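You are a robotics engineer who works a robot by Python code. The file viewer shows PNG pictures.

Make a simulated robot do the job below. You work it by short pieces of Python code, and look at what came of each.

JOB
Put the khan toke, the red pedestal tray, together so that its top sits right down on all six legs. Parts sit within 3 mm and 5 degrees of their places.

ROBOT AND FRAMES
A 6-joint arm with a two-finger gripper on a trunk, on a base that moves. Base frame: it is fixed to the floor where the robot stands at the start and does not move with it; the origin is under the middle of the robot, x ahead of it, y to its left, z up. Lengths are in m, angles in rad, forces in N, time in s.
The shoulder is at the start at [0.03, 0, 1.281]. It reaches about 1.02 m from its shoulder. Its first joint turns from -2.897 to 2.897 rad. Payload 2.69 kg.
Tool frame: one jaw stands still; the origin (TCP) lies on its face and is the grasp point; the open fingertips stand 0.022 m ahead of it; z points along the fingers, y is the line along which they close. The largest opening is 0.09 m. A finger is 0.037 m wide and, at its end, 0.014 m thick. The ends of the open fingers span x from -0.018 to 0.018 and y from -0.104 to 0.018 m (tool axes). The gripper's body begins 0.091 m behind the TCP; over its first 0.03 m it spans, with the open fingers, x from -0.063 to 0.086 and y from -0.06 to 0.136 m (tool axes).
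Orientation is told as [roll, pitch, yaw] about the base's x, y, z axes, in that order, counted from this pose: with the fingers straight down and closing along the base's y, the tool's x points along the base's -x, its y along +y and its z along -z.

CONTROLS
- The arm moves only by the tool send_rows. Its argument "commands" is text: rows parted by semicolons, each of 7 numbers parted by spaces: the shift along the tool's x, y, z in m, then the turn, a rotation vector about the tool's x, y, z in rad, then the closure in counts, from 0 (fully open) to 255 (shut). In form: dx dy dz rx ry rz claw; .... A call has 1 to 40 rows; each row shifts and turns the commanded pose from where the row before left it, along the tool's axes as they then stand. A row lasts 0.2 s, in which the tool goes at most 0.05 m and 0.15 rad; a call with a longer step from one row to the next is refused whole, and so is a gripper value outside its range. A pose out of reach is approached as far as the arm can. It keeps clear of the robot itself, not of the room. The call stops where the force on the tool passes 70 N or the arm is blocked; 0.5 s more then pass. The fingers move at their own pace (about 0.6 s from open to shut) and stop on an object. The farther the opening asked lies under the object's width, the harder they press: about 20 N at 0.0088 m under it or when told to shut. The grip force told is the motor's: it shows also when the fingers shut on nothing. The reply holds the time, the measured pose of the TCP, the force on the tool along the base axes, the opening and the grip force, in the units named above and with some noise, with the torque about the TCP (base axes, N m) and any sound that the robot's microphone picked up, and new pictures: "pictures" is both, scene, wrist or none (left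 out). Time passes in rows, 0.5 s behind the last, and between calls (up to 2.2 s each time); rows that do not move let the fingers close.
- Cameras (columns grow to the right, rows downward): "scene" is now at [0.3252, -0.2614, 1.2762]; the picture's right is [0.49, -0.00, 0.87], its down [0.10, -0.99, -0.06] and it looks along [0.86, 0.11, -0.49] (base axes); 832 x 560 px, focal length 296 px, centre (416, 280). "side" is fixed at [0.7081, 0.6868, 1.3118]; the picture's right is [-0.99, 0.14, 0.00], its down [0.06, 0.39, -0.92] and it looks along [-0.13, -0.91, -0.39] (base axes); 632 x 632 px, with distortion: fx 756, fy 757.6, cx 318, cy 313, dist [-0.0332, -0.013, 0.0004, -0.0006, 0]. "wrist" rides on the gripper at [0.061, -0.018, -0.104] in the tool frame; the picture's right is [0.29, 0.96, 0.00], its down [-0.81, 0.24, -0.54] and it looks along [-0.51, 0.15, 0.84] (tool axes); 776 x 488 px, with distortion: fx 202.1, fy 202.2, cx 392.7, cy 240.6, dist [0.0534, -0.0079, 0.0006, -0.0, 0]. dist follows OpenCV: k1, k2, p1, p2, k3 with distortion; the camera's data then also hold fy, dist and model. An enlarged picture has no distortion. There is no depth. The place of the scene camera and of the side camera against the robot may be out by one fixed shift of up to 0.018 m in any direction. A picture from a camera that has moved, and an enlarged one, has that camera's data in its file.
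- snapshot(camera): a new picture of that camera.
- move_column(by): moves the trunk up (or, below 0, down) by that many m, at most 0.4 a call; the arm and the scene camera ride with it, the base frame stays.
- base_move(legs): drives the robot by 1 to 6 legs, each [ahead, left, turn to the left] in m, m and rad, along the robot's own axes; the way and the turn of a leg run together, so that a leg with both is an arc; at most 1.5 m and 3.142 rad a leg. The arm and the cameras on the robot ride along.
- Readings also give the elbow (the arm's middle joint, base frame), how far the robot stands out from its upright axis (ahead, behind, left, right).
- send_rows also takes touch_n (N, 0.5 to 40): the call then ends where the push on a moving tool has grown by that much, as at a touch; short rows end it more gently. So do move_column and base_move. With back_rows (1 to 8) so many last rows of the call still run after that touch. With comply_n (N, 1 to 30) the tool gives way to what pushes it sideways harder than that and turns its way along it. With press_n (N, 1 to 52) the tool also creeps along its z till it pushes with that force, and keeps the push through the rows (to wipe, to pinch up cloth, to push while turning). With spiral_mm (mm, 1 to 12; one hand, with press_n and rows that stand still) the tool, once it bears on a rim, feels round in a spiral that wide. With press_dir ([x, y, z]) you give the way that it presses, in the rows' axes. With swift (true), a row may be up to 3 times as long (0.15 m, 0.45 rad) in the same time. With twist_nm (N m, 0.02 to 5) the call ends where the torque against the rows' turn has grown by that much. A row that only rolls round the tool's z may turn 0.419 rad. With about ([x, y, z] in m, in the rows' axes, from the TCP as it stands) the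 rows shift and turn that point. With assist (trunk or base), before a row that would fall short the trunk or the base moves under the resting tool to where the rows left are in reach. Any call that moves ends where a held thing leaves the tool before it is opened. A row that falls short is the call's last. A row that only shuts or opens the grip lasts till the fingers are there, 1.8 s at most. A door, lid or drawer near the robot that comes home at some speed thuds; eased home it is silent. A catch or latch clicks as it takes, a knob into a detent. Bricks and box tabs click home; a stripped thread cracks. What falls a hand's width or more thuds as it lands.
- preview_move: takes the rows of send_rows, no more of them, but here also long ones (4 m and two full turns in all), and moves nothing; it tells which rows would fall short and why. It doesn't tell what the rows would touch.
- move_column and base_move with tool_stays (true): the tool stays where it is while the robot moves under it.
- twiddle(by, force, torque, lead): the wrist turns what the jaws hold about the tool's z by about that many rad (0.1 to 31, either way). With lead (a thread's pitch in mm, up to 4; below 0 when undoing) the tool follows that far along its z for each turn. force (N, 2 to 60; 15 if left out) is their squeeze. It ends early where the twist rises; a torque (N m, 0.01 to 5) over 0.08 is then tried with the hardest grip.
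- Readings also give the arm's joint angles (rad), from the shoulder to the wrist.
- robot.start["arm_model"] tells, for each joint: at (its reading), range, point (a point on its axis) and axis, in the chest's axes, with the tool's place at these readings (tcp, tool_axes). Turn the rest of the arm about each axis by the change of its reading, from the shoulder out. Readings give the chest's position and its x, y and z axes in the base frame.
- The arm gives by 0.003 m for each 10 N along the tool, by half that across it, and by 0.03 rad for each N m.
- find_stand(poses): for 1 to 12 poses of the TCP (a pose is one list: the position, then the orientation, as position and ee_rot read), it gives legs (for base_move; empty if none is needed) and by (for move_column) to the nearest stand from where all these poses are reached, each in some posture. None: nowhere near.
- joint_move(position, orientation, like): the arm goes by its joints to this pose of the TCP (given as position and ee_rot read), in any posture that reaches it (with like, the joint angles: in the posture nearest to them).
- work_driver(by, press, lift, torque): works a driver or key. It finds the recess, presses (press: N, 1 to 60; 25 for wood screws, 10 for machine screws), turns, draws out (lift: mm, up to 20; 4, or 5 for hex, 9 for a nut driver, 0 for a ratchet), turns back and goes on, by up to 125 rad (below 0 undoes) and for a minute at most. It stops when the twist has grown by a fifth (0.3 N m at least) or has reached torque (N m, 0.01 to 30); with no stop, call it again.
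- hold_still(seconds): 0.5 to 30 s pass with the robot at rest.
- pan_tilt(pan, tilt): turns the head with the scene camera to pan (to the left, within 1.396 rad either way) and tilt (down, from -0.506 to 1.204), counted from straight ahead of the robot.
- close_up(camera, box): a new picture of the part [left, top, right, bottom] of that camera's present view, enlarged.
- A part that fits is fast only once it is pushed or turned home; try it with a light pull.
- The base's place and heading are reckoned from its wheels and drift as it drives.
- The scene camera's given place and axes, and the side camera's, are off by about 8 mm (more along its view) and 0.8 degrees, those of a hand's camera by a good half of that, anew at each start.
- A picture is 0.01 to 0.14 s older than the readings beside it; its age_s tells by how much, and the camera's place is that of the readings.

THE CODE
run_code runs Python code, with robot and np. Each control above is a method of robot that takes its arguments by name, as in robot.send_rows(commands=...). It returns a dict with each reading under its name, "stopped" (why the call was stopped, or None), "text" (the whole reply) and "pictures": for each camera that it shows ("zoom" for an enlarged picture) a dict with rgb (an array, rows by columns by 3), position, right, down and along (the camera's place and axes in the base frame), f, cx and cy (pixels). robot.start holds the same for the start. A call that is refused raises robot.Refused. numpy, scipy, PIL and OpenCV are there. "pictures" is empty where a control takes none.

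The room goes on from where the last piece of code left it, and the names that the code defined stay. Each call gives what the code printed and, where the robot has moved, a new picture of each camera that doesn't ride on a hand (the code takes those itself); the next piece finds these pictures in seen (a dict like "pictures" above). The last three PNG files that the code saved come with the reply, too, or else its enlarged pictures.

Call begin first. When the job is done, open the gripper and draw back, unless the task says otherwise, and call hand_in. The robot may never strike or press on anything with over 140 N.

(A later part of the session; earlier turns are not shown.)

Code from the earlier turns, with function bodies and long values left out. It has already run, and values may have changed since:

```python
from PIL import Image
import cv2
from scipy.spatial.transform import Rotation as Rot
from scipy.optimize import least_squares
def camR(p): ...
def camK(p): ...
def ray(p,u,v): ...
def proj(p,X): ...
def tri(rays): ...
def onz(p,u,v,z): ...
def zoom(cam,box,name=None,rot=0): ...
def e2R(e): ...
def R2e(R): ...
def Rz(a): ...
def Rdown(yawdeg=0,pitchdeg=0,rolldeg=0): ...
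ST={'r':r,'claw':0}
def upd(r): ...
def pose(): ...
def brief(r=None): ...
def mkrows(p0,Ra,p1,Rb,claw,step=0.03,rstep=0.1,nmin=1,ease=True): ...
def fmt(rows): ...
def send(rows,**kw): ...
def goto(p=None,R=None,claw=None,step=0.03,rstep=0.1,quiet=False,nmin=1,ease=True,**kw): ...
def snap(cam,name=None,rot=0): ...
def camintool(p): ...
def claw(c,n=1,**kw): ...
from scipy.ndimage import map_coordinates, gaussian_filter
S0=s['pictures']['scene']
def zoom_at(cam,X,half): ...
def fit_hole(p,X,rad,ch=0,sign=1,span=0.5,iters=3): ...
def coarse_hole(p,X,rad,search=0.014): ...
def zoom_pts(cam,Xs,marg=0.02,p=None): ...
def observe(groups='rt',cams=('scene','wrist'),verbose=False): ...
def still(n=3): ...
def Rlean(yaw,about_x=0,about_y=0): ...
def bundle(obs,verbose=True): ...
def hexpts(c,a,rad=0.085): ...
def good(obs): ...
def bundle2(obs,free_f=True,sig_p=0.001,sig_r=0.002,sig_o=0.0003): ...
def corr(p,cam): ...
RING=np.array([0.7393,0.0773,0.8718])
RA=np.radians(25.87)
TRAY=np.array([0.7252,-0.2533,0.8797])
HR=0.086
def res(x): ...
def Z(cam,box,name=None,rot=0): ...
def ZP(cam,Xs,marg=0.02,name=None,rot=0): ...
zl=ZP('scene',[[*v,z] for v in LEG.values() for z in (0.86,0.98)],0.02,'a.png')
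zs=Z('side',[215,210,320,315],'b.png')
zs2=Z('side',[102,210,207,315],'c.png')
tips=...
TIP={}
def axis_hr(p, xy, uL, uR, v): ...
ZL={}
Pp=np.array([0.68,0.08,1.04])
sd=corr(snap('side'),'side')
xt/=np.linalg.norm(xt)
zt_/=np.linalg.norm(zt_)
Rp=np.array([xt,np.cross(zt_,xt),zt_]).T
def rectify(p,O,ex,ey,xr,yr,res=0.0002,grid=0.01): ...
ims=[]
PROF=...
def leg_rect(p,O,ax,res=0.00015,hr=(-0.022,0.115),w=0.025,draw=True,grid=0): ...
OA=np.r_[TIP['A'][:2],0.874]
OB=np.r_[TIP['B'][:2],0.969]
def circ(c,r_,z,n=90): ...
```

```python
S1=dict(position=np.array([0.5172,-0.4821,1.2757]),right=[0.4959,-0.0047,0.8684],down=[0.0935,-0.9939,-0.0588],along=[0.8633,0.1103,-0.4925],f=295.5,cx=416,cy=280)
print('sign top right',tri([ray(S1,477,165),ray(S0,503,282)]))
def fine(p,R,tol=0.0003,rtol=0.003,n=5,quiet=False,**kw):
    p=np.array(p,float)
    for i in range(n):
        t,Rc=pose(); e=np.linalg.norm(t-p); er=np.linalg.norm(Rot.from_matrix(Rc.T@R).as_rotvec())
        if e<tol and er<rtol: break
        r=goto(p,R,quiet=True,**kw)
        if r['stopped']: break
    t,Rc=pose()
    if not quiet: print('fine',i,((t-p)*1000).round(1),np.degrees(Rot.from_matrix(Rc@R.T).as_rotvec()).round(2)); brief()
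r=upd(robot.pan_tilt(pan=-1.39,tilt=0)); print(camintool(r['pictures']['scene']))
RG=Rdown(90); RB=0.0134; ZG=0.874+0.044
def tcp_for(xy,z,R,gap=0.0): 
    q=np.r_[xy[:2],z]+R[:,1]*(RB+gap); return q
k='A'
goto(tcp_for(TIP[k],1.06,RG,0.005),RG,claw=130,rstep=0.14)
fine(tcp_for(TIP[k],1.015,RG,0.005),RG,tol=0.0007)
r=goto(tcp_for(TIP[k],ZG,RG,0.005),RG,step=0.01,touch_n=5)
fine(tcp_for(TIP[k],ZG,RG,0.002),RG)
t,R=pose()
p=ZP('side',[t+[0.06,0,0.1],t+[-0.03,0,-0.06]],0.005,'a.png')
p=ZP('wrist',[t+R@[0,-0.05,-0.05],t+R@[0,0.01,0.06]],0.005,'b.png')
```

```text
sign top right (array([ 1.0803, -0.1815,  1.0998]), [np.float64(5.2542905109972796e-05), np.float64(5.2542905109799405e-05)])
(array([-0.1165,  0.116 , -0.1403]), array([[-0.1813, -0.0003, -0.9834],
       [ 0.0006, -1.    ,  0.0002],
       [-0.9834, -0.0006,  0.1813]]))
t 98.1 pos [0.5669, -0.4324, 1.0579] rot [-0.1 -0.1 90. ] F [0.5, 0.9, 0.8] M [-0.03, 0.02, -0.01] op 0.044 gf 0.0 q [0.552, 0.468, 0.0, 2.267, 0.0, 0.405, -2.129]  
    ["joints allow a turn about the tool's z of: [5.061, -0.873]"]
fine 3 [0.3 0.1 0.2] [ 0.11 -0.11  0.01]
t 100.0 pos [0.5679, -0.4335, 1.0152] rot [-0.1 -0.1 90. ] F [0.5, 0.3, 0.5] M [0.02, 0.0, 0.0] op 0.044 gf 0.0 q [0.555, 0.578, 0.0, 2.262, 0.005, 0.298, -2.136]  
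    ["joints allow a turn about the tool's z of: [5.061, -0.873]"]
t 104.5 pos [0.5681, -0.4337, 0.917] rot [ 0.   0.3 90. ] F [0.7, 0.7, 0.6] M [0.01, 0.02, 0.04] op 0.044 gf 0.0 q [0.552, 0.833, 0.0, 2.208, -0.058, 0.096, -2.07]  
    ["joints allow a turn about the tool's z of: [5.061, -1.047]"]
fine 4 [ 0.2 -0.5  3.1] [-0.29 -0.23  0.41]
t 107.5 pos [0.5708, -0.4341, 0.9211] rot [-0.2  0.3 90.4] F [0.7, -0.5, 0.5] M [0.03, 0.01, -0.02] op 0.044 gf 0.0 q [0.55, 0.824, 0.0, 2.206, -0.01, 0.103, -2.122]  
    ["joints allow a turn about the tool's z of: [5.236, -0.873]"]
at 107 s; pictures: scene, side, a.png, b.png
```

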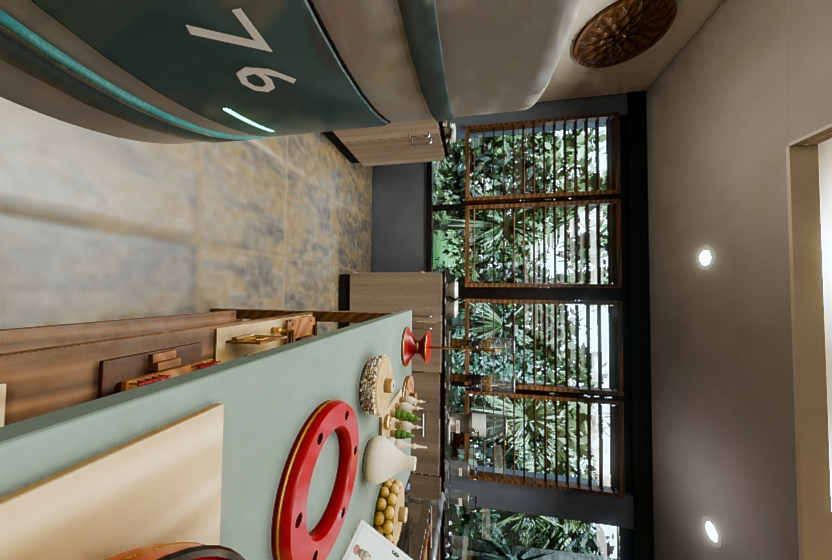

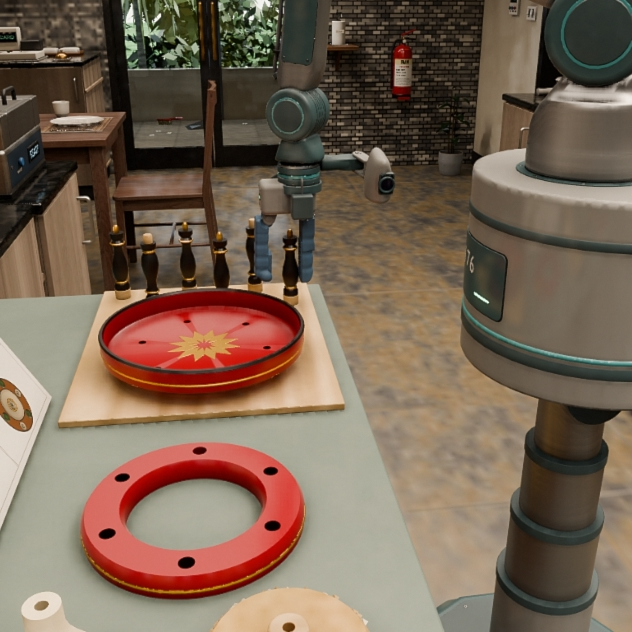

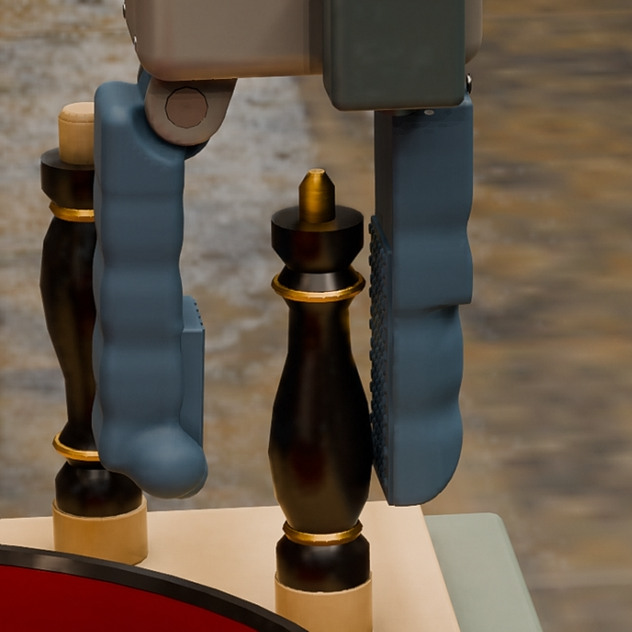

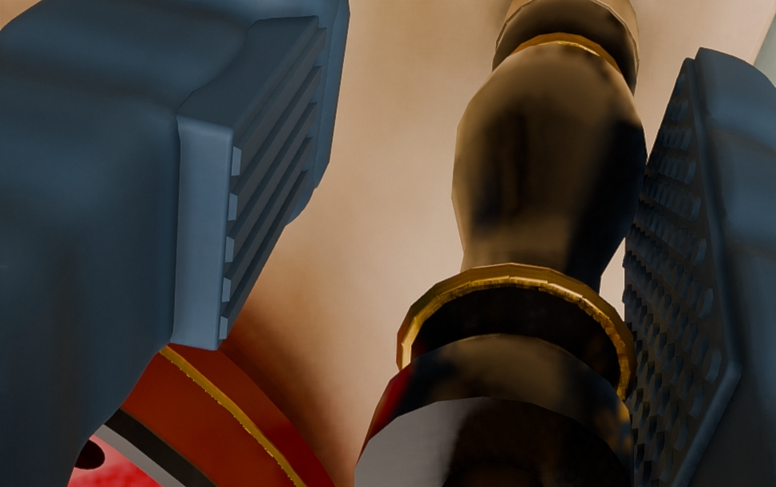

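```python
def rel(dw=(0,0,0),rw=(0,0,0),n=1,hold=0,claw=None,**kw):
    t,R=pose(); c=ST['claw'] if claw is None else claw
    rows=[[*(R.T@np.array(dw)/n),*(R.T@np.array(rw)/n),c]]*n+[[0,0,0,0,0,0,c]]*hold
    return send(rows,**kw)
def log(tag=''):
    r=ST['r']; print(tag,r['position'],np.degrees(r['ee_rot']).round(2),r['joint angles'],r['wrist_force'],r['chest position'],r['trunk travel left (down, up)'])
log(); still(2); log('still'); still(2); log('still')
for dz in (-0.001,-0.001,-0.001,-0.001,0.001,0.001,0.001,-0.001,-0.001):
    rel([0,0,dz]); log(dz)
still(3); log()
```

```text
[0.5708, -0.4341, 0.9211] [-0.23  0.29 90.41] [0.55, 0.824, 0.0, 2.206, -0.01, 0.103, -2.122] [0.7, -0.5, 0.5] [0.1954, -0.2187, 1.2803] [-0.35, 0.19]
still [0.5708, -0.4342, 0.9212] [-0.23  0.29 90.41] [0.55, 0.824, 0.0, 2.206, -0.01, 0.103, -2.122] [-0.2, 0.8, -0.7] [0.1954, -0.2187, 1.2803] [-0.35, 0.19]
still [0.5708, -0.4342, 0.9212] [-0.23  0.29 90.41] [0.55, 0.824, 0.0, 2.206, -0.01, 0.103, -2.122] [0.5, 0.0, 0.1] [0.1954, -0.2187, 1.2803] [-0.35, 0.19]
-0.001 [0.5721, -0.4362, 0.9195] [-0.23  0.29 90.41] [0.552, 0.826, 0.0, 2.204, -0.01, 0.103, -2.126] [0.0, -0.5, -1.1] [0.1954, -0.2188, 1.2803] [-0.35, 0.19]
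-0.001 [0.5714, -0.4349, 0.9184] [-0.23  0.29 90.41] [0.55, 0.829, 0.0, 2.204, -0.01, 0.099, -2.122] [-0.1, 0.3, 0.8] [0.1954, -0.2187, 1.2803] [-0.35, 0.19]
-0.001 [0.5707, -0.4339, 0.9182] [-0.23  0.29 90.41] [0.55, 0.833, 0.0, 2.203, -0.01, 0.098, -2.122] [-0.3, -0.8, 0.4] [0.1954, -0.2187, 1.2803] [-0.35, 0.19]
-0.001 [0.5706, -0.4339, 0.9182] [-0.29  0.29 90.41] [0.55, 0.833, 0.0, 2.204, -0.012, 0.096, -2.122] [0.2, -0.2, 0.4] [0.1954, -0.2187, 1.2803] [-0.35, 0.19]
0.001 [0.5715, -0.4346, 0.9184] [-0.23  0.29 90.41] [0.552, 0.831, 0.0, 2.203, -0.01, 0.099, -2.126] [-0.5, -0.3, 0.2] [0.1953, -0.2187, 1.2803] [-0.35, 0.19]
0.001 [0.5715, -0.4344, 0.9189] [-0.29  0.29 90.41] [0.552, 0.829, 0.0, 2.203, -0.01, 0.099, -2.124] [0.0, 0.9, -0.2] [0.1954, -0.2187, 1.2803] [-0.35, 0.19]
0.001 [0.5714, -0.4353, 0.919] [-0.23  0.29 90.41] [0.552, 0.827, 0.0, 2.204, -0.01, 0.101, -2.124] [0.6, -0.5, 0.3] [0.1954, -0.2187, 1.2803] [-0.35, 0.19]
-0.001 [0.5706, -0.4342, 0.9178] [-0.29  0.4  90.53] [0.55, 0.829, 0.0, 2.206, -0.012, 0.099, -2.122] [-0.1, -0.7, -0.1] [0.1954, -0.2186, 1.2803] [-0.35, 0.19]
-0.001 [0.5706, -0.4353, 0.9169] [-0.23  0.29 90.41] [0.552, 0.833, 0.0, 2.204, -0.01, 0.096, -2.122] [0.1, 0.6, 0.6] [0.1954, -0.2187, 1.2803] [-0.35, 0.19]
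 [0.5706, -0.4354, 0.917] [-0.23  0.29 90.41] [0.552, 0.833, 0.0, 2.204, -0.012, 0.096, -2.122] [-0.2, 0.4, -0.8] [0.1954, -0.2187, 1.2803] [-0.35, 0.19]
at 114 s; pictures: scene, side
```

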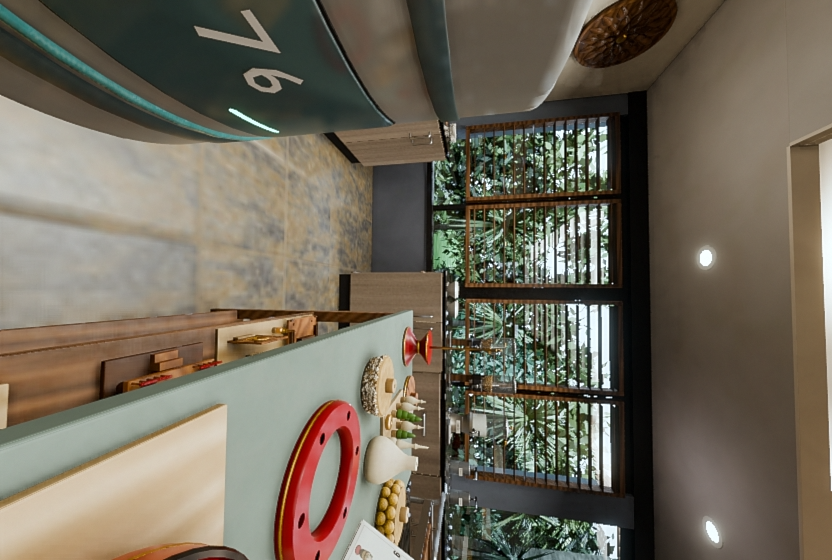

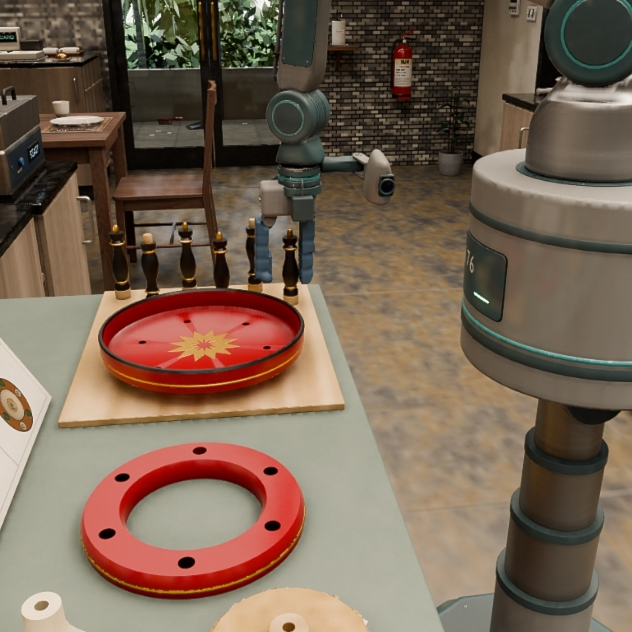

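```python
def fine(p,R,tol=0.0005,ztol=0.001,rtol=0.009,n=12,gain=0.6,quiet=False,**kw):
    p=np.array(p,float); i=0
    for i in range(n):
        t,Rc=pose(); e=p-t; er=Rot.from_matrix(R@Rc.T).as_rotvec()
        if np.linalg.norm(e[:2])<tol and abs(e[2])<ztol and np.linalg.norm(er)<rtol: break
        if np.linalg.norm(e)>0.005 or np.linalg.norm(er)>0.03: r=goto(p,R,quiet=True,**kw)
        else: r=rel(e*gain,er*gain if np.linalg.norm(er)>rtol*0.7 else (0,0,0),hold=1,**kw)
        if r['stopped']: break
    t,Rc=pose()
    if not quiet: print('fine',i,((t-p)*1000).round(1),np.degrees(Rot.from_matrix(Rc@R.T).as_rotvec()).round(2),ST['r']['wrist_force'],ST['r']['stopped'] or '')
fine(tcp_for(TIP['A'],ZG,RG,0.0004),RG)
for c in (165,175,185,200,215): r=claw(c); print(c,r['opening'],r['finger_force'],r['wrist_force'])
still(3); brief(); TG=pose()
r=rel([0,0,0.03],n=10,touch_n=8); brief()
t,R=pose()
p=ZP('side',[t+[0.06,0,0.08],t+[-0.03,0,-0.08]],0.005,'a.png')
```

```text
fine 3 [ 0.1 -0.5 -0.4] [-0.11 -0.23 -0.05] [0.7, 0.3, -0.3] 
165 0.032 0.0 [-0.3, -0.2, 0.4]
175 0.0279 0.0 [0.1, -0.2, -0.3]
185 0.0259 3.2 [0.3, 0.5, -0.6]
200 0.0255 12.5 [-0.3, -0.7, 0.1]
215 0.0254 20.2 [-0.1, 0.5, -0.6]
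t 119.3 pos [0.5715, -0.4334, 0.9176] rot [-0.3  0.  90. ] F [-0.3, 0.2, -0.2] M [-0.01, -0.01, 0.02] op 0.0254 gf 19.1 q [0.55, 0.831, 0.0, 2.201, 0.04, 0.101, -2.164]  
    ['mean force: [-0.03, 0.06, -0.07]', "joints allow a turn about the tool's z of: [5.236, -0.873]"]
t 121.7 pos [0.5732, -0.4332, 0.9472] rot [-0.3 -0.1 90. ] F [0.8, -0.5, -0.4] M [0.0, 0.02, 0.01] op 0.0254 gf 19.3 q [0.55, 0.752, 0.0, 2.222, 0.026, 0.159, -2.15]  
    ["joints allow a turn about the tool's z of: [5.061, -0.873]"]
at 122 s; pictures: scene, side, a.png
```

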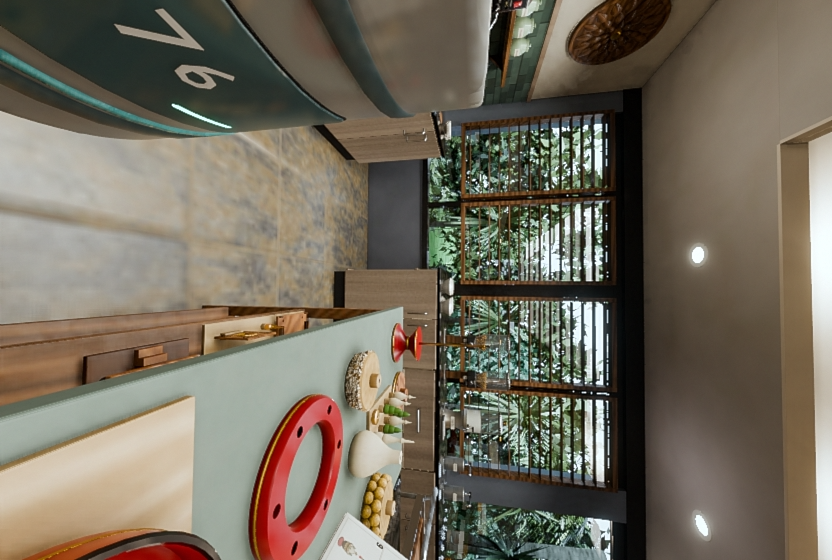

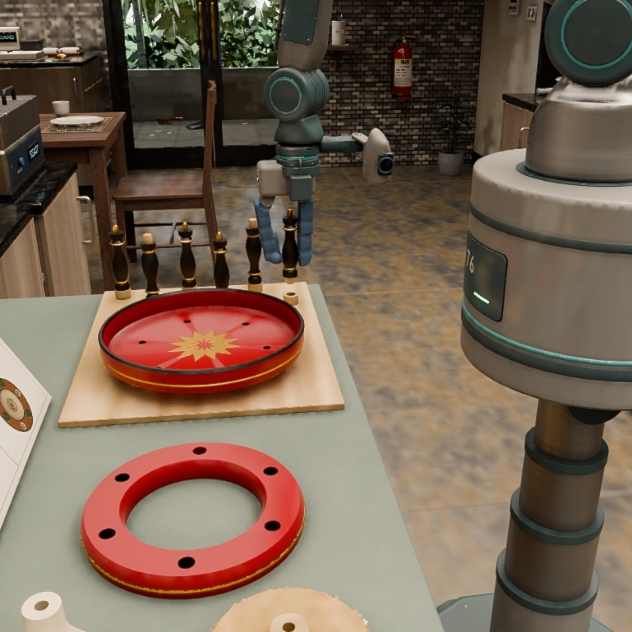

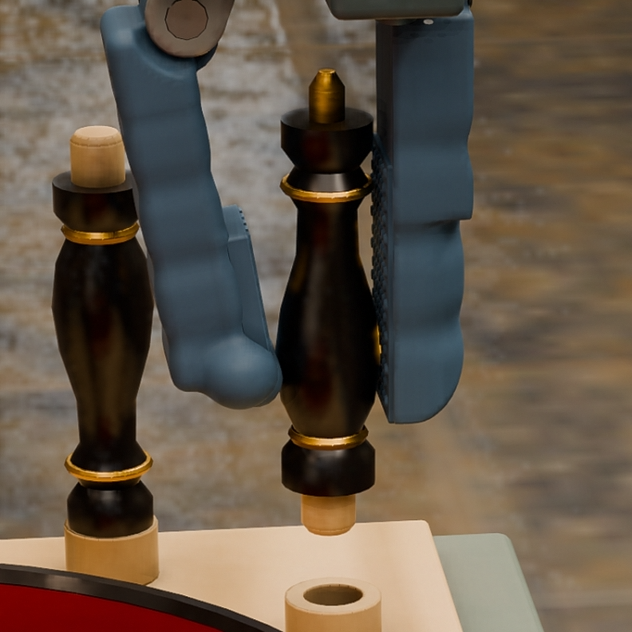

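```python
SECT=[(-0.0105,-0.0075,0.007,0.007),(0.0015,0.006,0.0118,0.0118),(0.036,0.044,0.01322,0.01235),(0.062,0.069,0.0078,0.0076),(0.0895,0.094,0.0113,0.0113),(0.0985,0.102,0.0044,0.0044)]
def sil(p,O,ax,h,r_,sg):
    C=O+h*ax; v=p['position']-C; v-=ax*(v@ax); d=np.linalg.norm(v); v/=d; ex=np.cross(-v,ax); s_=r_/d
    return C+r_*(sg*np.sqrt(1-s_*s_)*ex+s_*v), sg*ex
def leg_edges(p,O,ax,span,sect=None):
    img=gaussian_filter(np.sqrt(p['rgb'].astype(float)),(0.8,0.8,0)); out=[]; H_,W_=img.shape[:2]
    ds=np.linspace(-span,span,int(2*span/0.00005)+1)
    for si,(h0,h1,r0,r1) in enumerate(SECT):
        if sect is not None and si not in sect: continue
        prof={}
        for sg in (1,-1):
            acc=0
            for f_ in np.linspace(0,1,7):
                Pt,n=sil(p,O,ax,h0+f_*(h1-h0),r0+f_*(r1-r0),sg); uv=proj(p,Pt+ds[:,None]*n*sg)
                acc=acc+np.stack([map_coordinates(img[...,c],[uv[:,1],uv[:,0]],order=1,mode='nearest') for c in range(3)],1)/7
            prof[sg]=np.linalg.norm(np.gradient(gaussian_filter(acc,(2,0)),axis=0),axis=1)
        j=(prof[1]*prof[-1]).argmax(); w=8
        js=[max(0,j-w)+prof[sg][max(0,j-w):j+w+1].argmax() for sg in (1,-1)]
        off=ds[js].mean(); dr=(ds[js[0]]-ds[js[1]])/2; q=np.sqrt(prof[1][js[0]]*prof[-1][js[1]])
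        hm=(h0+h1)/2; _,ex=sil(p,O,ax,hm,r0,1)
        out.append(dict(si=si,h=hm,ex=ex,val=(O+hm*ax)@ex+off,off=off,dr=dr,q=q))
    return out
def legw(G):
    t,R=pose(); return t+R@G[0], R@G[1]
def look_leg(G,span=0.003,cam='side',O=None,ax=None,sect=None):
    if O is None: O,ax=legw(G)
    p=ZP(cam,[O-0.025*ax,O+0.112*ax],0.008); E=leg_edges(p,O,ax,span,sect)
    print('ex',E[0]['ex'],[(e['si'],round(1000*e['off'],2).item(),round(1000*e['dr'],2).item(),round(e['q'],2).item()) for e in E])
    t,R=pose()
    for e in E: e['ext']=R.T@e['ex']; e['valt']=e['val']-t@e['ex']
    return E,leg_rect(p,O,ax,grid=0),p
def fit_leg(E,G,qmin=0.08):
    E=[e for e in E if e['q']>qmin and abs(e['dr'])<0.00035]
    a=G[1]; u=np.cross(a,[0,1,0]); u/=np.linalg.norm(u); v=np.cross(a,u)
    def mk(x):
        ax=a+x[2]*u+x[3]*v; return G[0]+x[0]*u+x[1]*v, ax/np.linalg.norm(ax)
    def res(x):
        O,ax=mk(x); return np.r_[[((O+e['h']*ax)@e['ext']-e['valt'])/0.0001 for e in E],x[:2]/0.002,x[2:]/0.04]
    f=least_squares(res,np.zeros(4),loss='soft_l1',x_scale=0.001); print('fit',len(E),(f.fun[:-4]*0.1).round(2),mk(f.x)); return mk(f.x)
G=(TG[1].T@(OA-TG[0]),TG[1].T@np.array([0,0,1.])); print(G)
goto([t[0],t[1],1.08],RG,quiet=True)
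goto([0.70,0.02,1.08],Rdown(10),quiet=True); goto([0.74,0.07,0.97],Rdown(10)); still()
E1,i1,_=look_leg(G)
goto([0.72,0.07,0.97],RG); still()
E2,i2,_=look_leg(G)
G2=fit_leg(E1+E2,G)
Image.fromarray(np.hstack([i1,i2])).save('a.png')
```

```text
(array([ 0.0002, -0.0143,  0.0437]), array([ 0.   , -0.005, -1.   ]))
t 130.6 pos [0.7408, 0.0712, 0.9701] rot [ 0.1 -0.1 10.1] F [-0.1, 0.1, -0.6] M [0.0, -0.03, -0.03] op 0.0254 gf 19.6 q [-0.515, 0.909, 0.0, 1.634, 0.002, 0.592, 0.333]  
    ["joints allow a turn about the tool's z of: [2.618, -3.316]"]
ex [-0.9985 -0.055  -0.0001] [(0, 0.18, -0.28, 0.16), (1, -0.07, 0.02, 0.73), (2, -1.08, 0.12, 0.02), (3, 1.1, -0.05, 0.01), (4, -2.43, 0.17, 0.03), (5, -2.6, 0.25, 0.01)]
t 135.0 pos [0.7191, 0.0703, 0.9707] rot [ 0.   0.2 89.9] F [0.5, 0.0, -0.1] M [0.06, 0.0, -0.02] op 0.0254 gf 19.8 q [-0.531, 0.887, 0.0, 1.696, -0.007, 0.557, -1.037]  
    ["joints allow a turn about the tool's z of: [4.014, -1.92]"]
ex [-0.999  -0.0434  0.0052] [(0, 0.1, 0.05, 0.11), (1, 0.28, 0.02, 0.72), (2, 0.5, -0.2, 0.61), (3, 0.75, 0.1, 0.59), (4, 1.35, -0.05, 0.66), (5, 1.45, -0.1, 0.81)]
fit 8 [-0.01  0.01 -0.03 -0.05  0.16  0.22 -0.06 -0.06] (array([ 0.0002, -0.0141,  0.0437]), array([-0.0199,  0.0081, -0.9998]))
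at 136 s; pictures: scene, side, a.png
```

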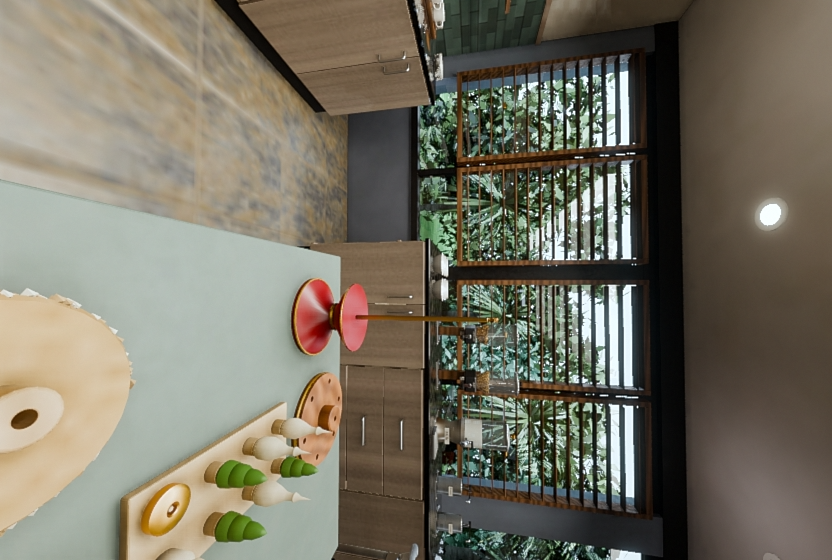

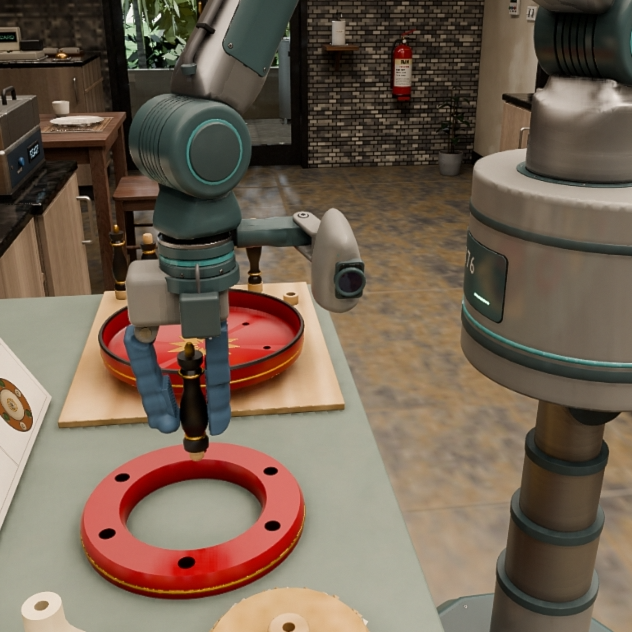

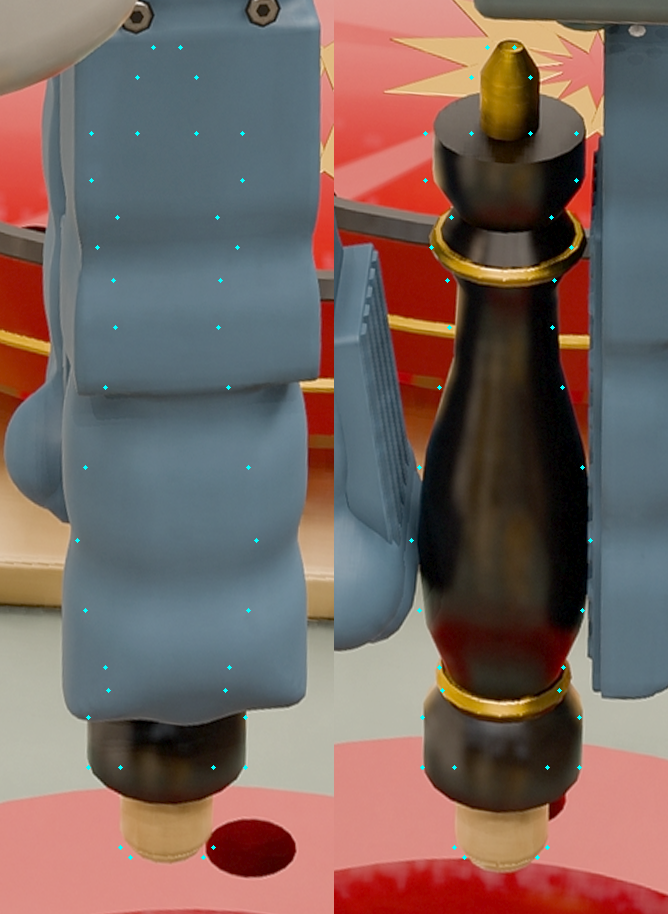

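```python
G=(np.array([0.0001,-0.0141,0.0437]),np.array([0,0.008,-1.]))
def alignR(R,G,up=(0,0,1.)):
    a=R@G[1]; a/=np.linalg.norm(a); c=np.cross(a,up); n=np.linalg.norm(c)
    return R if n<1e-9 else Rot.from_rotvec(c/n*np.arctan2(n,a@np.array(up))).as_matrix()@R
def hole(i): return hexpts(RING,RA,HR)[i]
def measure_ring(idx,cam='side',update=True):
    global RING,RA
    p=ZP(cam,[hole(i) for i in range(6)],0.02); P_=[];I=[]
    for i in idx:
        X,sc=coarse_hole(p,hole(i),0.0073,0.005); c,rr,res=fit_hole(p,X,0.0073)
        if sc>0.8 and res<0.00025 and abs(rr-0.0073)<0.0003: P_.append(c[:2]); I.append(i)
    if len(I)<2: print('ring: too few holes',I,[(1000*(q-hole(i)[:2])).round(2) for q,i in zip(P_,I)]); return p
    P_=np.array(P_); f=least_squares(lambda x:(hexpts([x[0],x[1],0],x[2],HR)[I,:2]-P_).ravel(),[RING[0],RING[1],RA],x_scale=0.001)
    print('ring',I,f.x[:2],np.degrees(f.x[2]).round(2),'moved mm',(1000*(f.x[:2]-RING[:2])).round(2),'res',(1000*np.abs(f.fun).max()).round(2))
    if update: RING=np.r_[f.x[:2],RING[2]]; RA=f.x[2]
    return p
measure_ring([0,1,2,3,5])
RI=alignR(RG,G)
def tcp_leg(O,R,G): return np.array(O)-R@G[0]
goto(tcp_leg(hole(4)+[0,0,0.035],RI,G),RI,quiet=True)
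goto(tcp_leg(hole(4)+[0,0,0.0165],RI,G),RI,quiet=True,step=0.005,touch_n=4)
fine(tcp_leg(hole(4)+[0,0,0.0165],RI,G),RI,tol=0.0004)
E,i1,p=look_leg(G); O,ax=legw(G); print('tip err',1000*(O-0.0135*ax-hole(4)))
ZP('side',[hole(4)+[0,0,0.01]],0.03,'a.png');
```

```text
ring [0, 1, 2, 3, 5] [0.7393 0.0773] 25.87 moved mm [-0.03  0.03] res 0.03
fine 3 [-0.   0.1 -0.6] [-0.11 -0.06  0.18] [-0.5, 0.6, 0.7] 
ex [-0.9994 -0.0346 -0.0009] [(0, 0.43, -0.07, 0.26), (1, 0.38, 0.03, 0.76), (2, 0.12, -0.18, 0.54), (3, 0.23, -0.12, 0.59), (4, 0.2, -0.1, 0.63), (5, 0.13, -0.07, 0.76)]
tip err [0.0383 0.0767 2.4023]
at 141 s; pictures: scene, side, a.png
```

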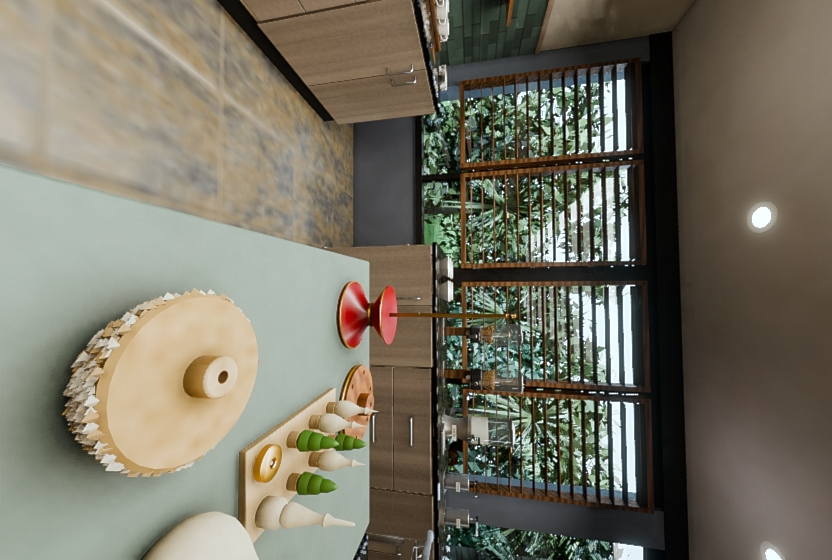

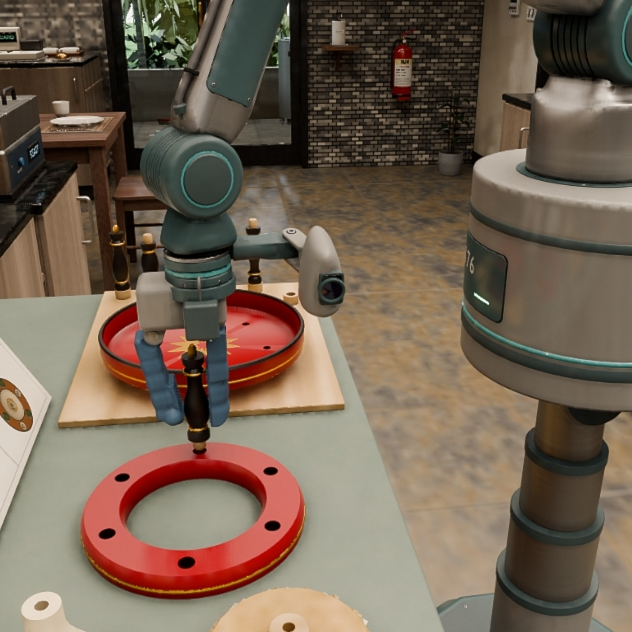

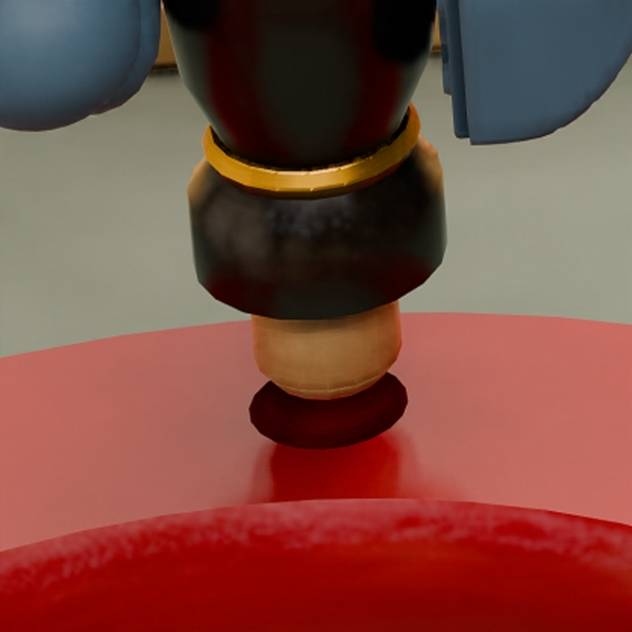

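```python
def depth(G,top): O,ax=legw(G); return 1000*(O[2]-top)
r=rel([0,0,-0.008],n=8,touch_n=4); brief(); print(depth(G,RING[2]))
if not r['stopped']:
    r=rel([0,0,-0.012],n=12,touch_n=4); brief(); print(depth(G,RING[2]))
still(3); brief()
ZP('side',[hole(4)+[0,0,0.01]],0.03,'a.png');
```

```text
t 142.9 pos [0.7191, -0.007, 0.9236] rot [ 0.4  0.1 90.2] F [0.7, 0.4, 0.2] M [-0.01, 0.02, 0.0] op 0.0254 gf 19.2 q [-0.405, 0.934, 0.0, 1.792, 0.005, 0.422, -1.178]  
    ["joints allow a turn about the tool's z of: [4.189, -1.745]"]
8.002659046770667
t 145.8 pos [0.7197, -0.0078, 0.9144] rot [ 0.4  0.1 90.2] F [0.0, 0.6, 1.9] M [0.01, 0.0, 0.01] op 0.0254 gf 19.5 q [-0.403, 0.956, 0.0, 1.782, 0.005, 0.408, -1.18] STOP stopped in row 12: the force on the tool changed by as much as was asked; the commanded pose now lies on the row's line, as far along as the tool got
    ["joints allow a turn about the tool's z of: [4.189, -1.745]", "stopped in row 12: the force on the tool changed by as much as was asked; the commanded pose now lies on the row's line, as far along as the tool got"]
-1.197340953229209
t 146.4 pos [0.7197, -0.0078, 0.9144] rot [ 0.4  0.1 90.2] F [0.0, 0.3, 0.5] M [-0.01, -0.02, -0.03] op 0.0254 gf 19.4 q [-0.403, 0.956, 0.0, 1.782, 0.005, 0.408, -1.18]  
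    ['mean force: [-0.19, 0.1, 1.12]', "joints allow a turn about the tool's z of: [4.189, -1.745]"]
at 146 s; pictures: scene, side, a.png
```

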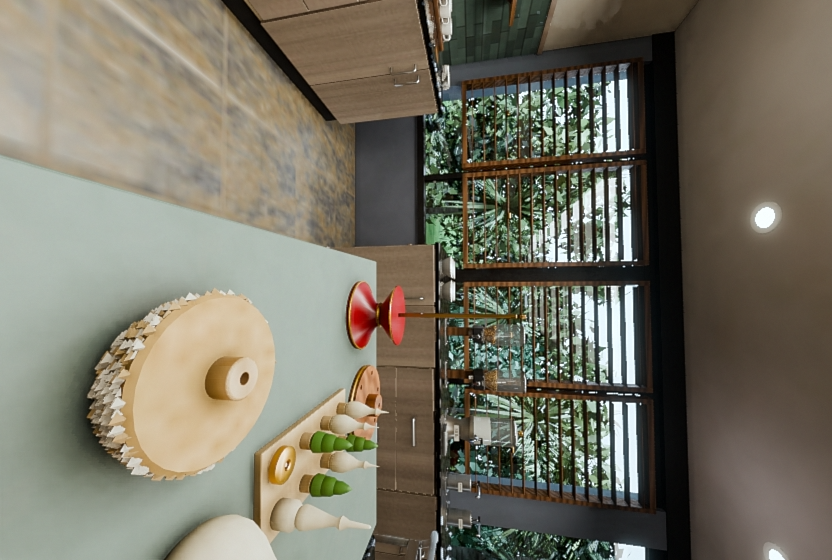

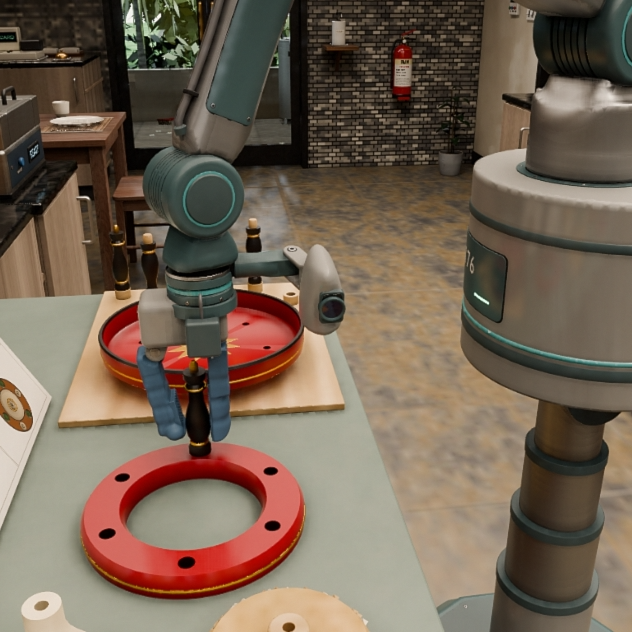

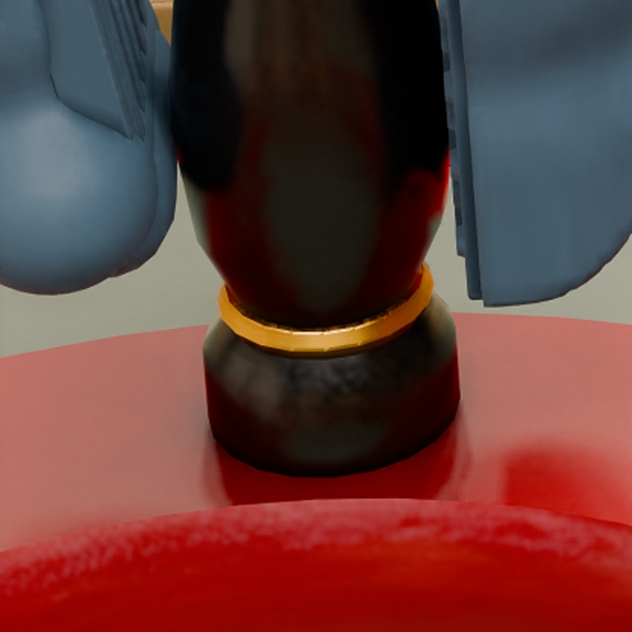

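```python
r=rel([0,0,-0.004],n=8,touch_n=8); brief(); print(depth(G,RING[2]))
def release_up(zup=1.02):
    claw(180); claw(160); claw(135)
    t,R=pose(); rel(R[:,1]*0.004,n=2,touch_n=6)
    t,R=pose(); r=goto([t[0],t[1],zup],R,step=0.012,touch_n=6,quiet=True); brief()
release_up(1.03)
E,i1,p=look_leg(None,O=hole(4),ax=np.array([0,0,1.]))
measure_ring([0,1,2,3,5])
Image.fromarray(i1).save('a.png')
```

```text
t 148.6 pos [0.72, -0.0079, 0.9143] rot [ 0.4  0.1 90.2] F [-0.4, -0.5, 0.9] M [0.0, 0.0, 0.0] op 0.0254 gf 18.7 q [-0.403, 0.956, 0.0, 1.782, 0.005, 0.408, -1.18] STOP stopped in row 8: the force on the tool changed by as much as was asked; the commanded pose now lies on the row's line, as far along as the tool got
    ["joints allow a turn about the tool's z of: [4.189, -1.745]", "stopped in row 8: the force on the tool changed by as much as was asked; the commanded pose now lies on the row's line, as far along as the tool got"]
-1.297340953229198
t 156.5 pos [0.7157, -0.0091, 1.0296] rot [ 0.6 -0.1 90.3] F [0.6, -0.5, -0.7] M [-0.01, 0.02, 0.01] op 0.0427 gf 0.0 q [-0.403, 0.714, 0.0, 1.848, 0.014, 0.585, -1.189]  
    ["joints allow a turn about the tool's z of: [4.189, -1.745]"]
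ex [-0.9994 -0.0351  0.    ] [(0, 2.15, 0.2, 0.1), (1, -0.4, 0.1, 0.99), (2, -0.05, -0.15, 0.16), (3, -0.42, 0.18, 1.03), (4, -0.5, 0.2, 0.55), (5, -0.52, 0.07, 0.47)]
ring [0, 1, 2, 3, 5] [0.7392 0.0773] 25.86 moved mm [-0.04 -0.05] res 0.01
at 157 s; pictures: scene, side, a.png
```

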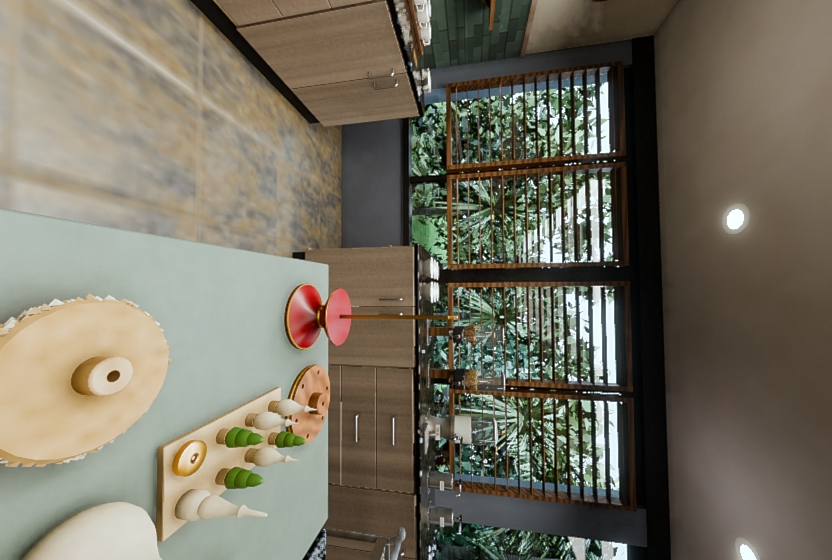

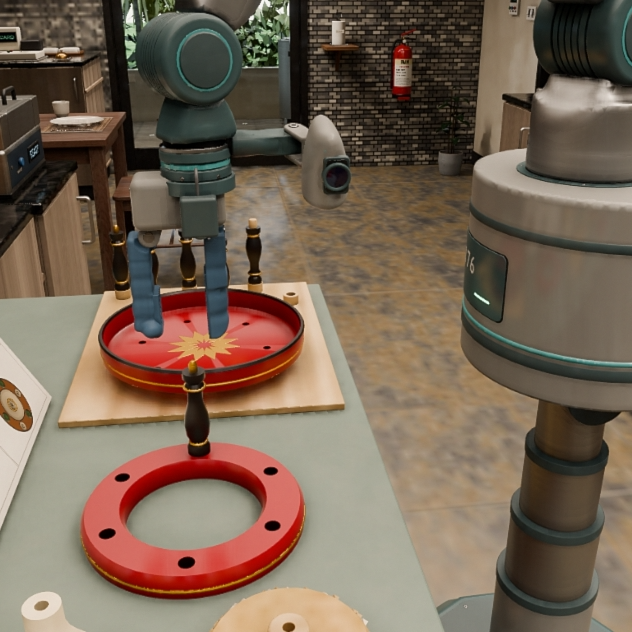

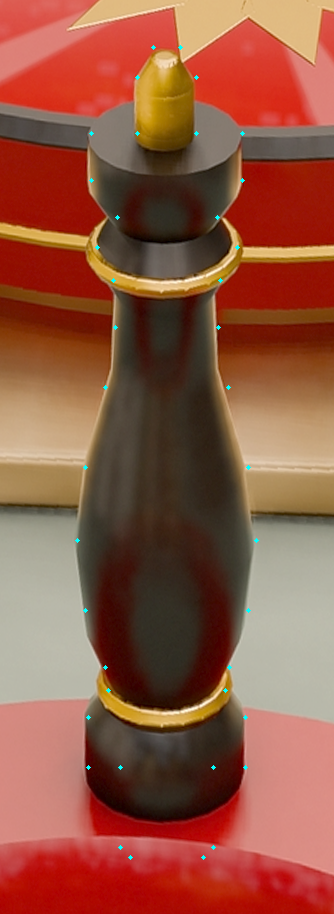

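```python
FILLED=[4]
def pick(xy,R=RG,z0=0.874):
    t,_=pose()
    if t[2]<1.05: goto([t[0],t[1],1.07],quiet=True)
    goto(tcp_for(xy,1.07,R,0.005),R,claw=130,rstep=0.14,quiet=True)
    goto(tcp_for(xy,1.015,R,0.005),R,quiet=True,step=0.02)
    fine(tcp_for(xy,1.015,R,0.005),R,tol=0.0012,ztol=0.003)
    r=goto(tcp_for(xy,z0+0.044,R,0.005),R,step=0.01,touch_n=5,quiet=True)
    assert not r['stopped'],r['text']
    fine(tcp_for(xy,z0+0.044,R,0.0004),R,tol=0.0006)
    for c in (165,178,190,215): r=claw(c)
    still(3); t,Rc=pose(); print('grip',ST['r']['opening'],ST['r']['finger_force'],ST['r']['wrist_force'])
    assert 0.024<ST['r']['opening']<0.0275
    G=(Rc.T@(np.r_[xy[:2],z0]-t),Rc.T@np.array([0,0,1.]))
    r=rel([0,0,0.03],n=10,touch_n=8); assert not r['stopped'],r['text']
    t,Rc=pose(); goto([t[0],t[1],1.075],quiet=True,step=0.02); print('G',G)
    return G
def hover(i,G,R=RG):
    RI=alignR(R,G); h=hole(i); q=tcp_leg(h,RI,G)
    goto([q[0],q[1],1.075],RI,quiet=True)
    goto(tcp_leg(h+[0,0,0.045],RI,G),RI,quiet=True,step=0.02); still(2)
    E,im,p=look_leg(G); G2=fit_leg([e for e in E if e['si']>0],G)
    RI=alignR(R,G2)
    r=goto(tcp_leg(h+[0,0,0.0165],RI,G2),RI,quiet=True,step=0.005,touch_n=4); assert not r['stopped'],r['text']
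    fine(tcp_leg(h+[0,0,0.0165],RI,G2),RI,tol=0.0004)
    O,ax=legw(G2); print('tip err',1000*(O-0.0135*ax-h))
    p=ZP('side',[h+[0,0,0.01]],0.03)
    Image.fromarray(np.hstack([cv2.resize(im,(231,632),interpolation=cv2.INTER_AREA),p['rgb']])).save('a.png')
    return G2
G=pick(TIP['D']); G=hover(5,G)
```

```text
fine 1 [-0.1  0.3 -0.2] [-0.06 -0.11  0.01] [-0.1, -0.7, 0.4] 
fine 11 [ 0.6 -1.7  0.2] [0.17 0.06 0.07] [0.7, -0.3, 0.5] 
grip 0.0251 19.9 [-0.2, -0.5, 1.1]
G (array([-0.0016, -0.013 ,  0.044 ]), array([ 0.002, -0.003, -1.   ]))
ex [-0.9879 -0.1552  0.0003] [(0, 0.3, -0.3, 0.18), (1, 0.38, -0.08, 0.58), (2, 0.73, -0.18, 0.21), (3, 1.15, -0.15, 0.7), (4, 2.08, -0.02, 0.53), (5, 1.68, -0.17, 0.67)]
fit 5 [-0.06  0.11  0.05 -0.49  0.03] (array([-0.0015, -0.0128,  0.044 ]), array([ 0.0041,  0.0113, -0.9999]))
fine 11 [-0.3  0.9  0.1] [ 0.01 -0.13 -0.05] [0.0, -0.1, -0.3] 
tip err [-0.1903  0.9314  3.1453]
at 198 s; pictures: scene, side, a.png
```

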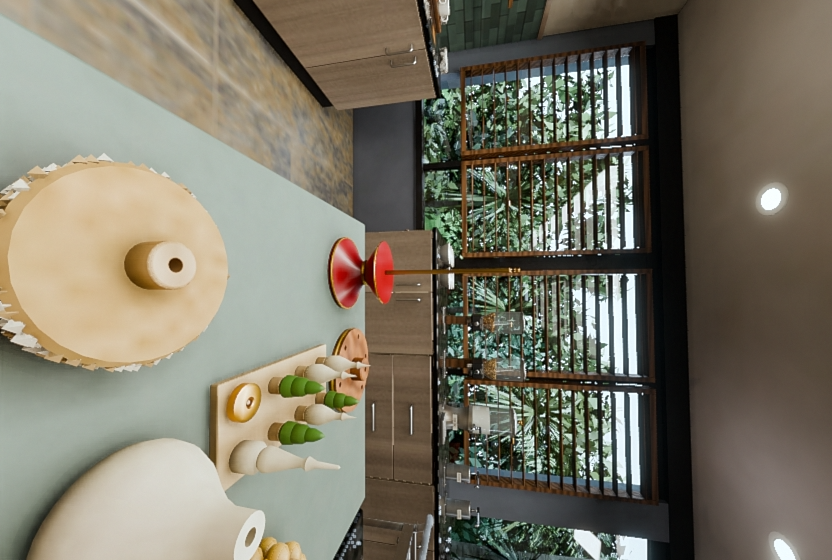

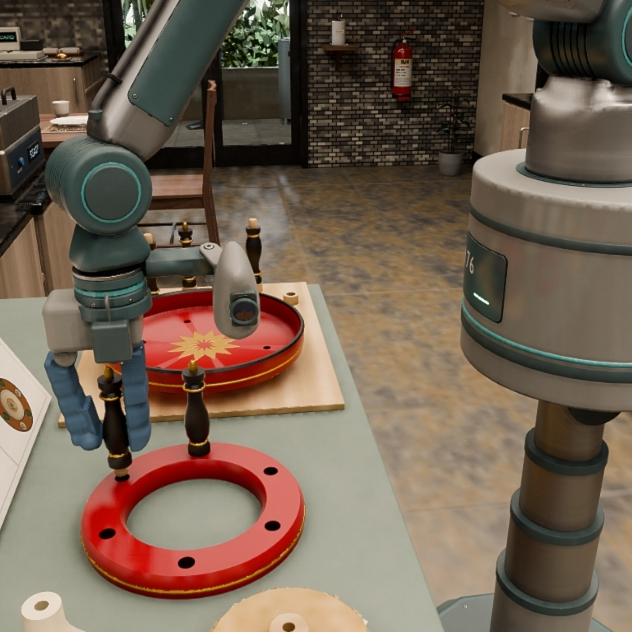

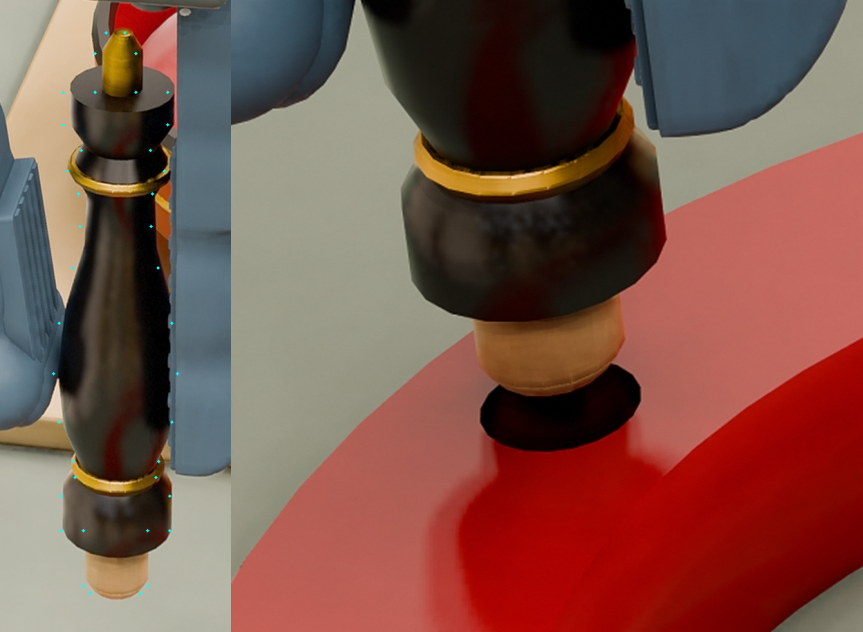

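```python
def insert(i,G,top=None,rel_ok=True):
    top=RING[2] if top is None else top
    r=rel([0,0,-0.008],n=8,touch_n=4); print('d',round(depth(G,top),1),r['wrist_force'],bool(r['stopped']))
    if not r['stopped']:
        d=depth(G,top)/1000+0.005; r=rel([0,0,-d],n=int(d/0.001),touch_n=5); print('d',round(depth(G,top),1),r['wrist_force'],bool(r['stopped']))
    if depth(G,top)>0.5: print('NOT SEATED'); brief(); return False
    r=rel([0,0,-0.004],n=8,touch_n=8); print('d',round(depth(G,top),1),r['wrist_force'],bool(r['stopped']),r['opening'])
    return True
def after(i):
    release_up(1.04); FILLED.append(i)
    measure_ring([j for j in range(6) if j not in FILLED])
    E,i1,p=look_leg(None,O=hole(i)-[0,0,0.0012],ax=np.array([0,0,1.]))
    Image.fromarray(i1).save('b.png')
if insert(5,G): after(5)
else: ZP('side',[hole(5)+[0,0,0.01]],0.03,'a.png')
```

```text
d 11.6 [-0.5, -0.6, -1.0] True
NOT SEATED
t 200.4 pos [0.7982, 0.0271, 0.9276] rot [ 0.6  0.2 90. ] F [-0.5, -0.6, -1.0] M [0.01, -0.04, 0.0] op 0.0251 gf 19.7 q [-0.408, 1.052, 0.0, 1.463, -0.003, 0.635, -1.164] STOP stopped in row 8: the force on the tool changed by as much as was asked; the commanded pose now lies on the row's line, as far along as the tool got
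    ["joints allow a turn about the tool's z of: [4.189, -1.745]", "stopped in row 8: the force on the tool changed by as much as was asked; the commanded pose now lies on the row's line, as far along as the tool got"]
at 200 s; pictures: scene, side, a.png
```

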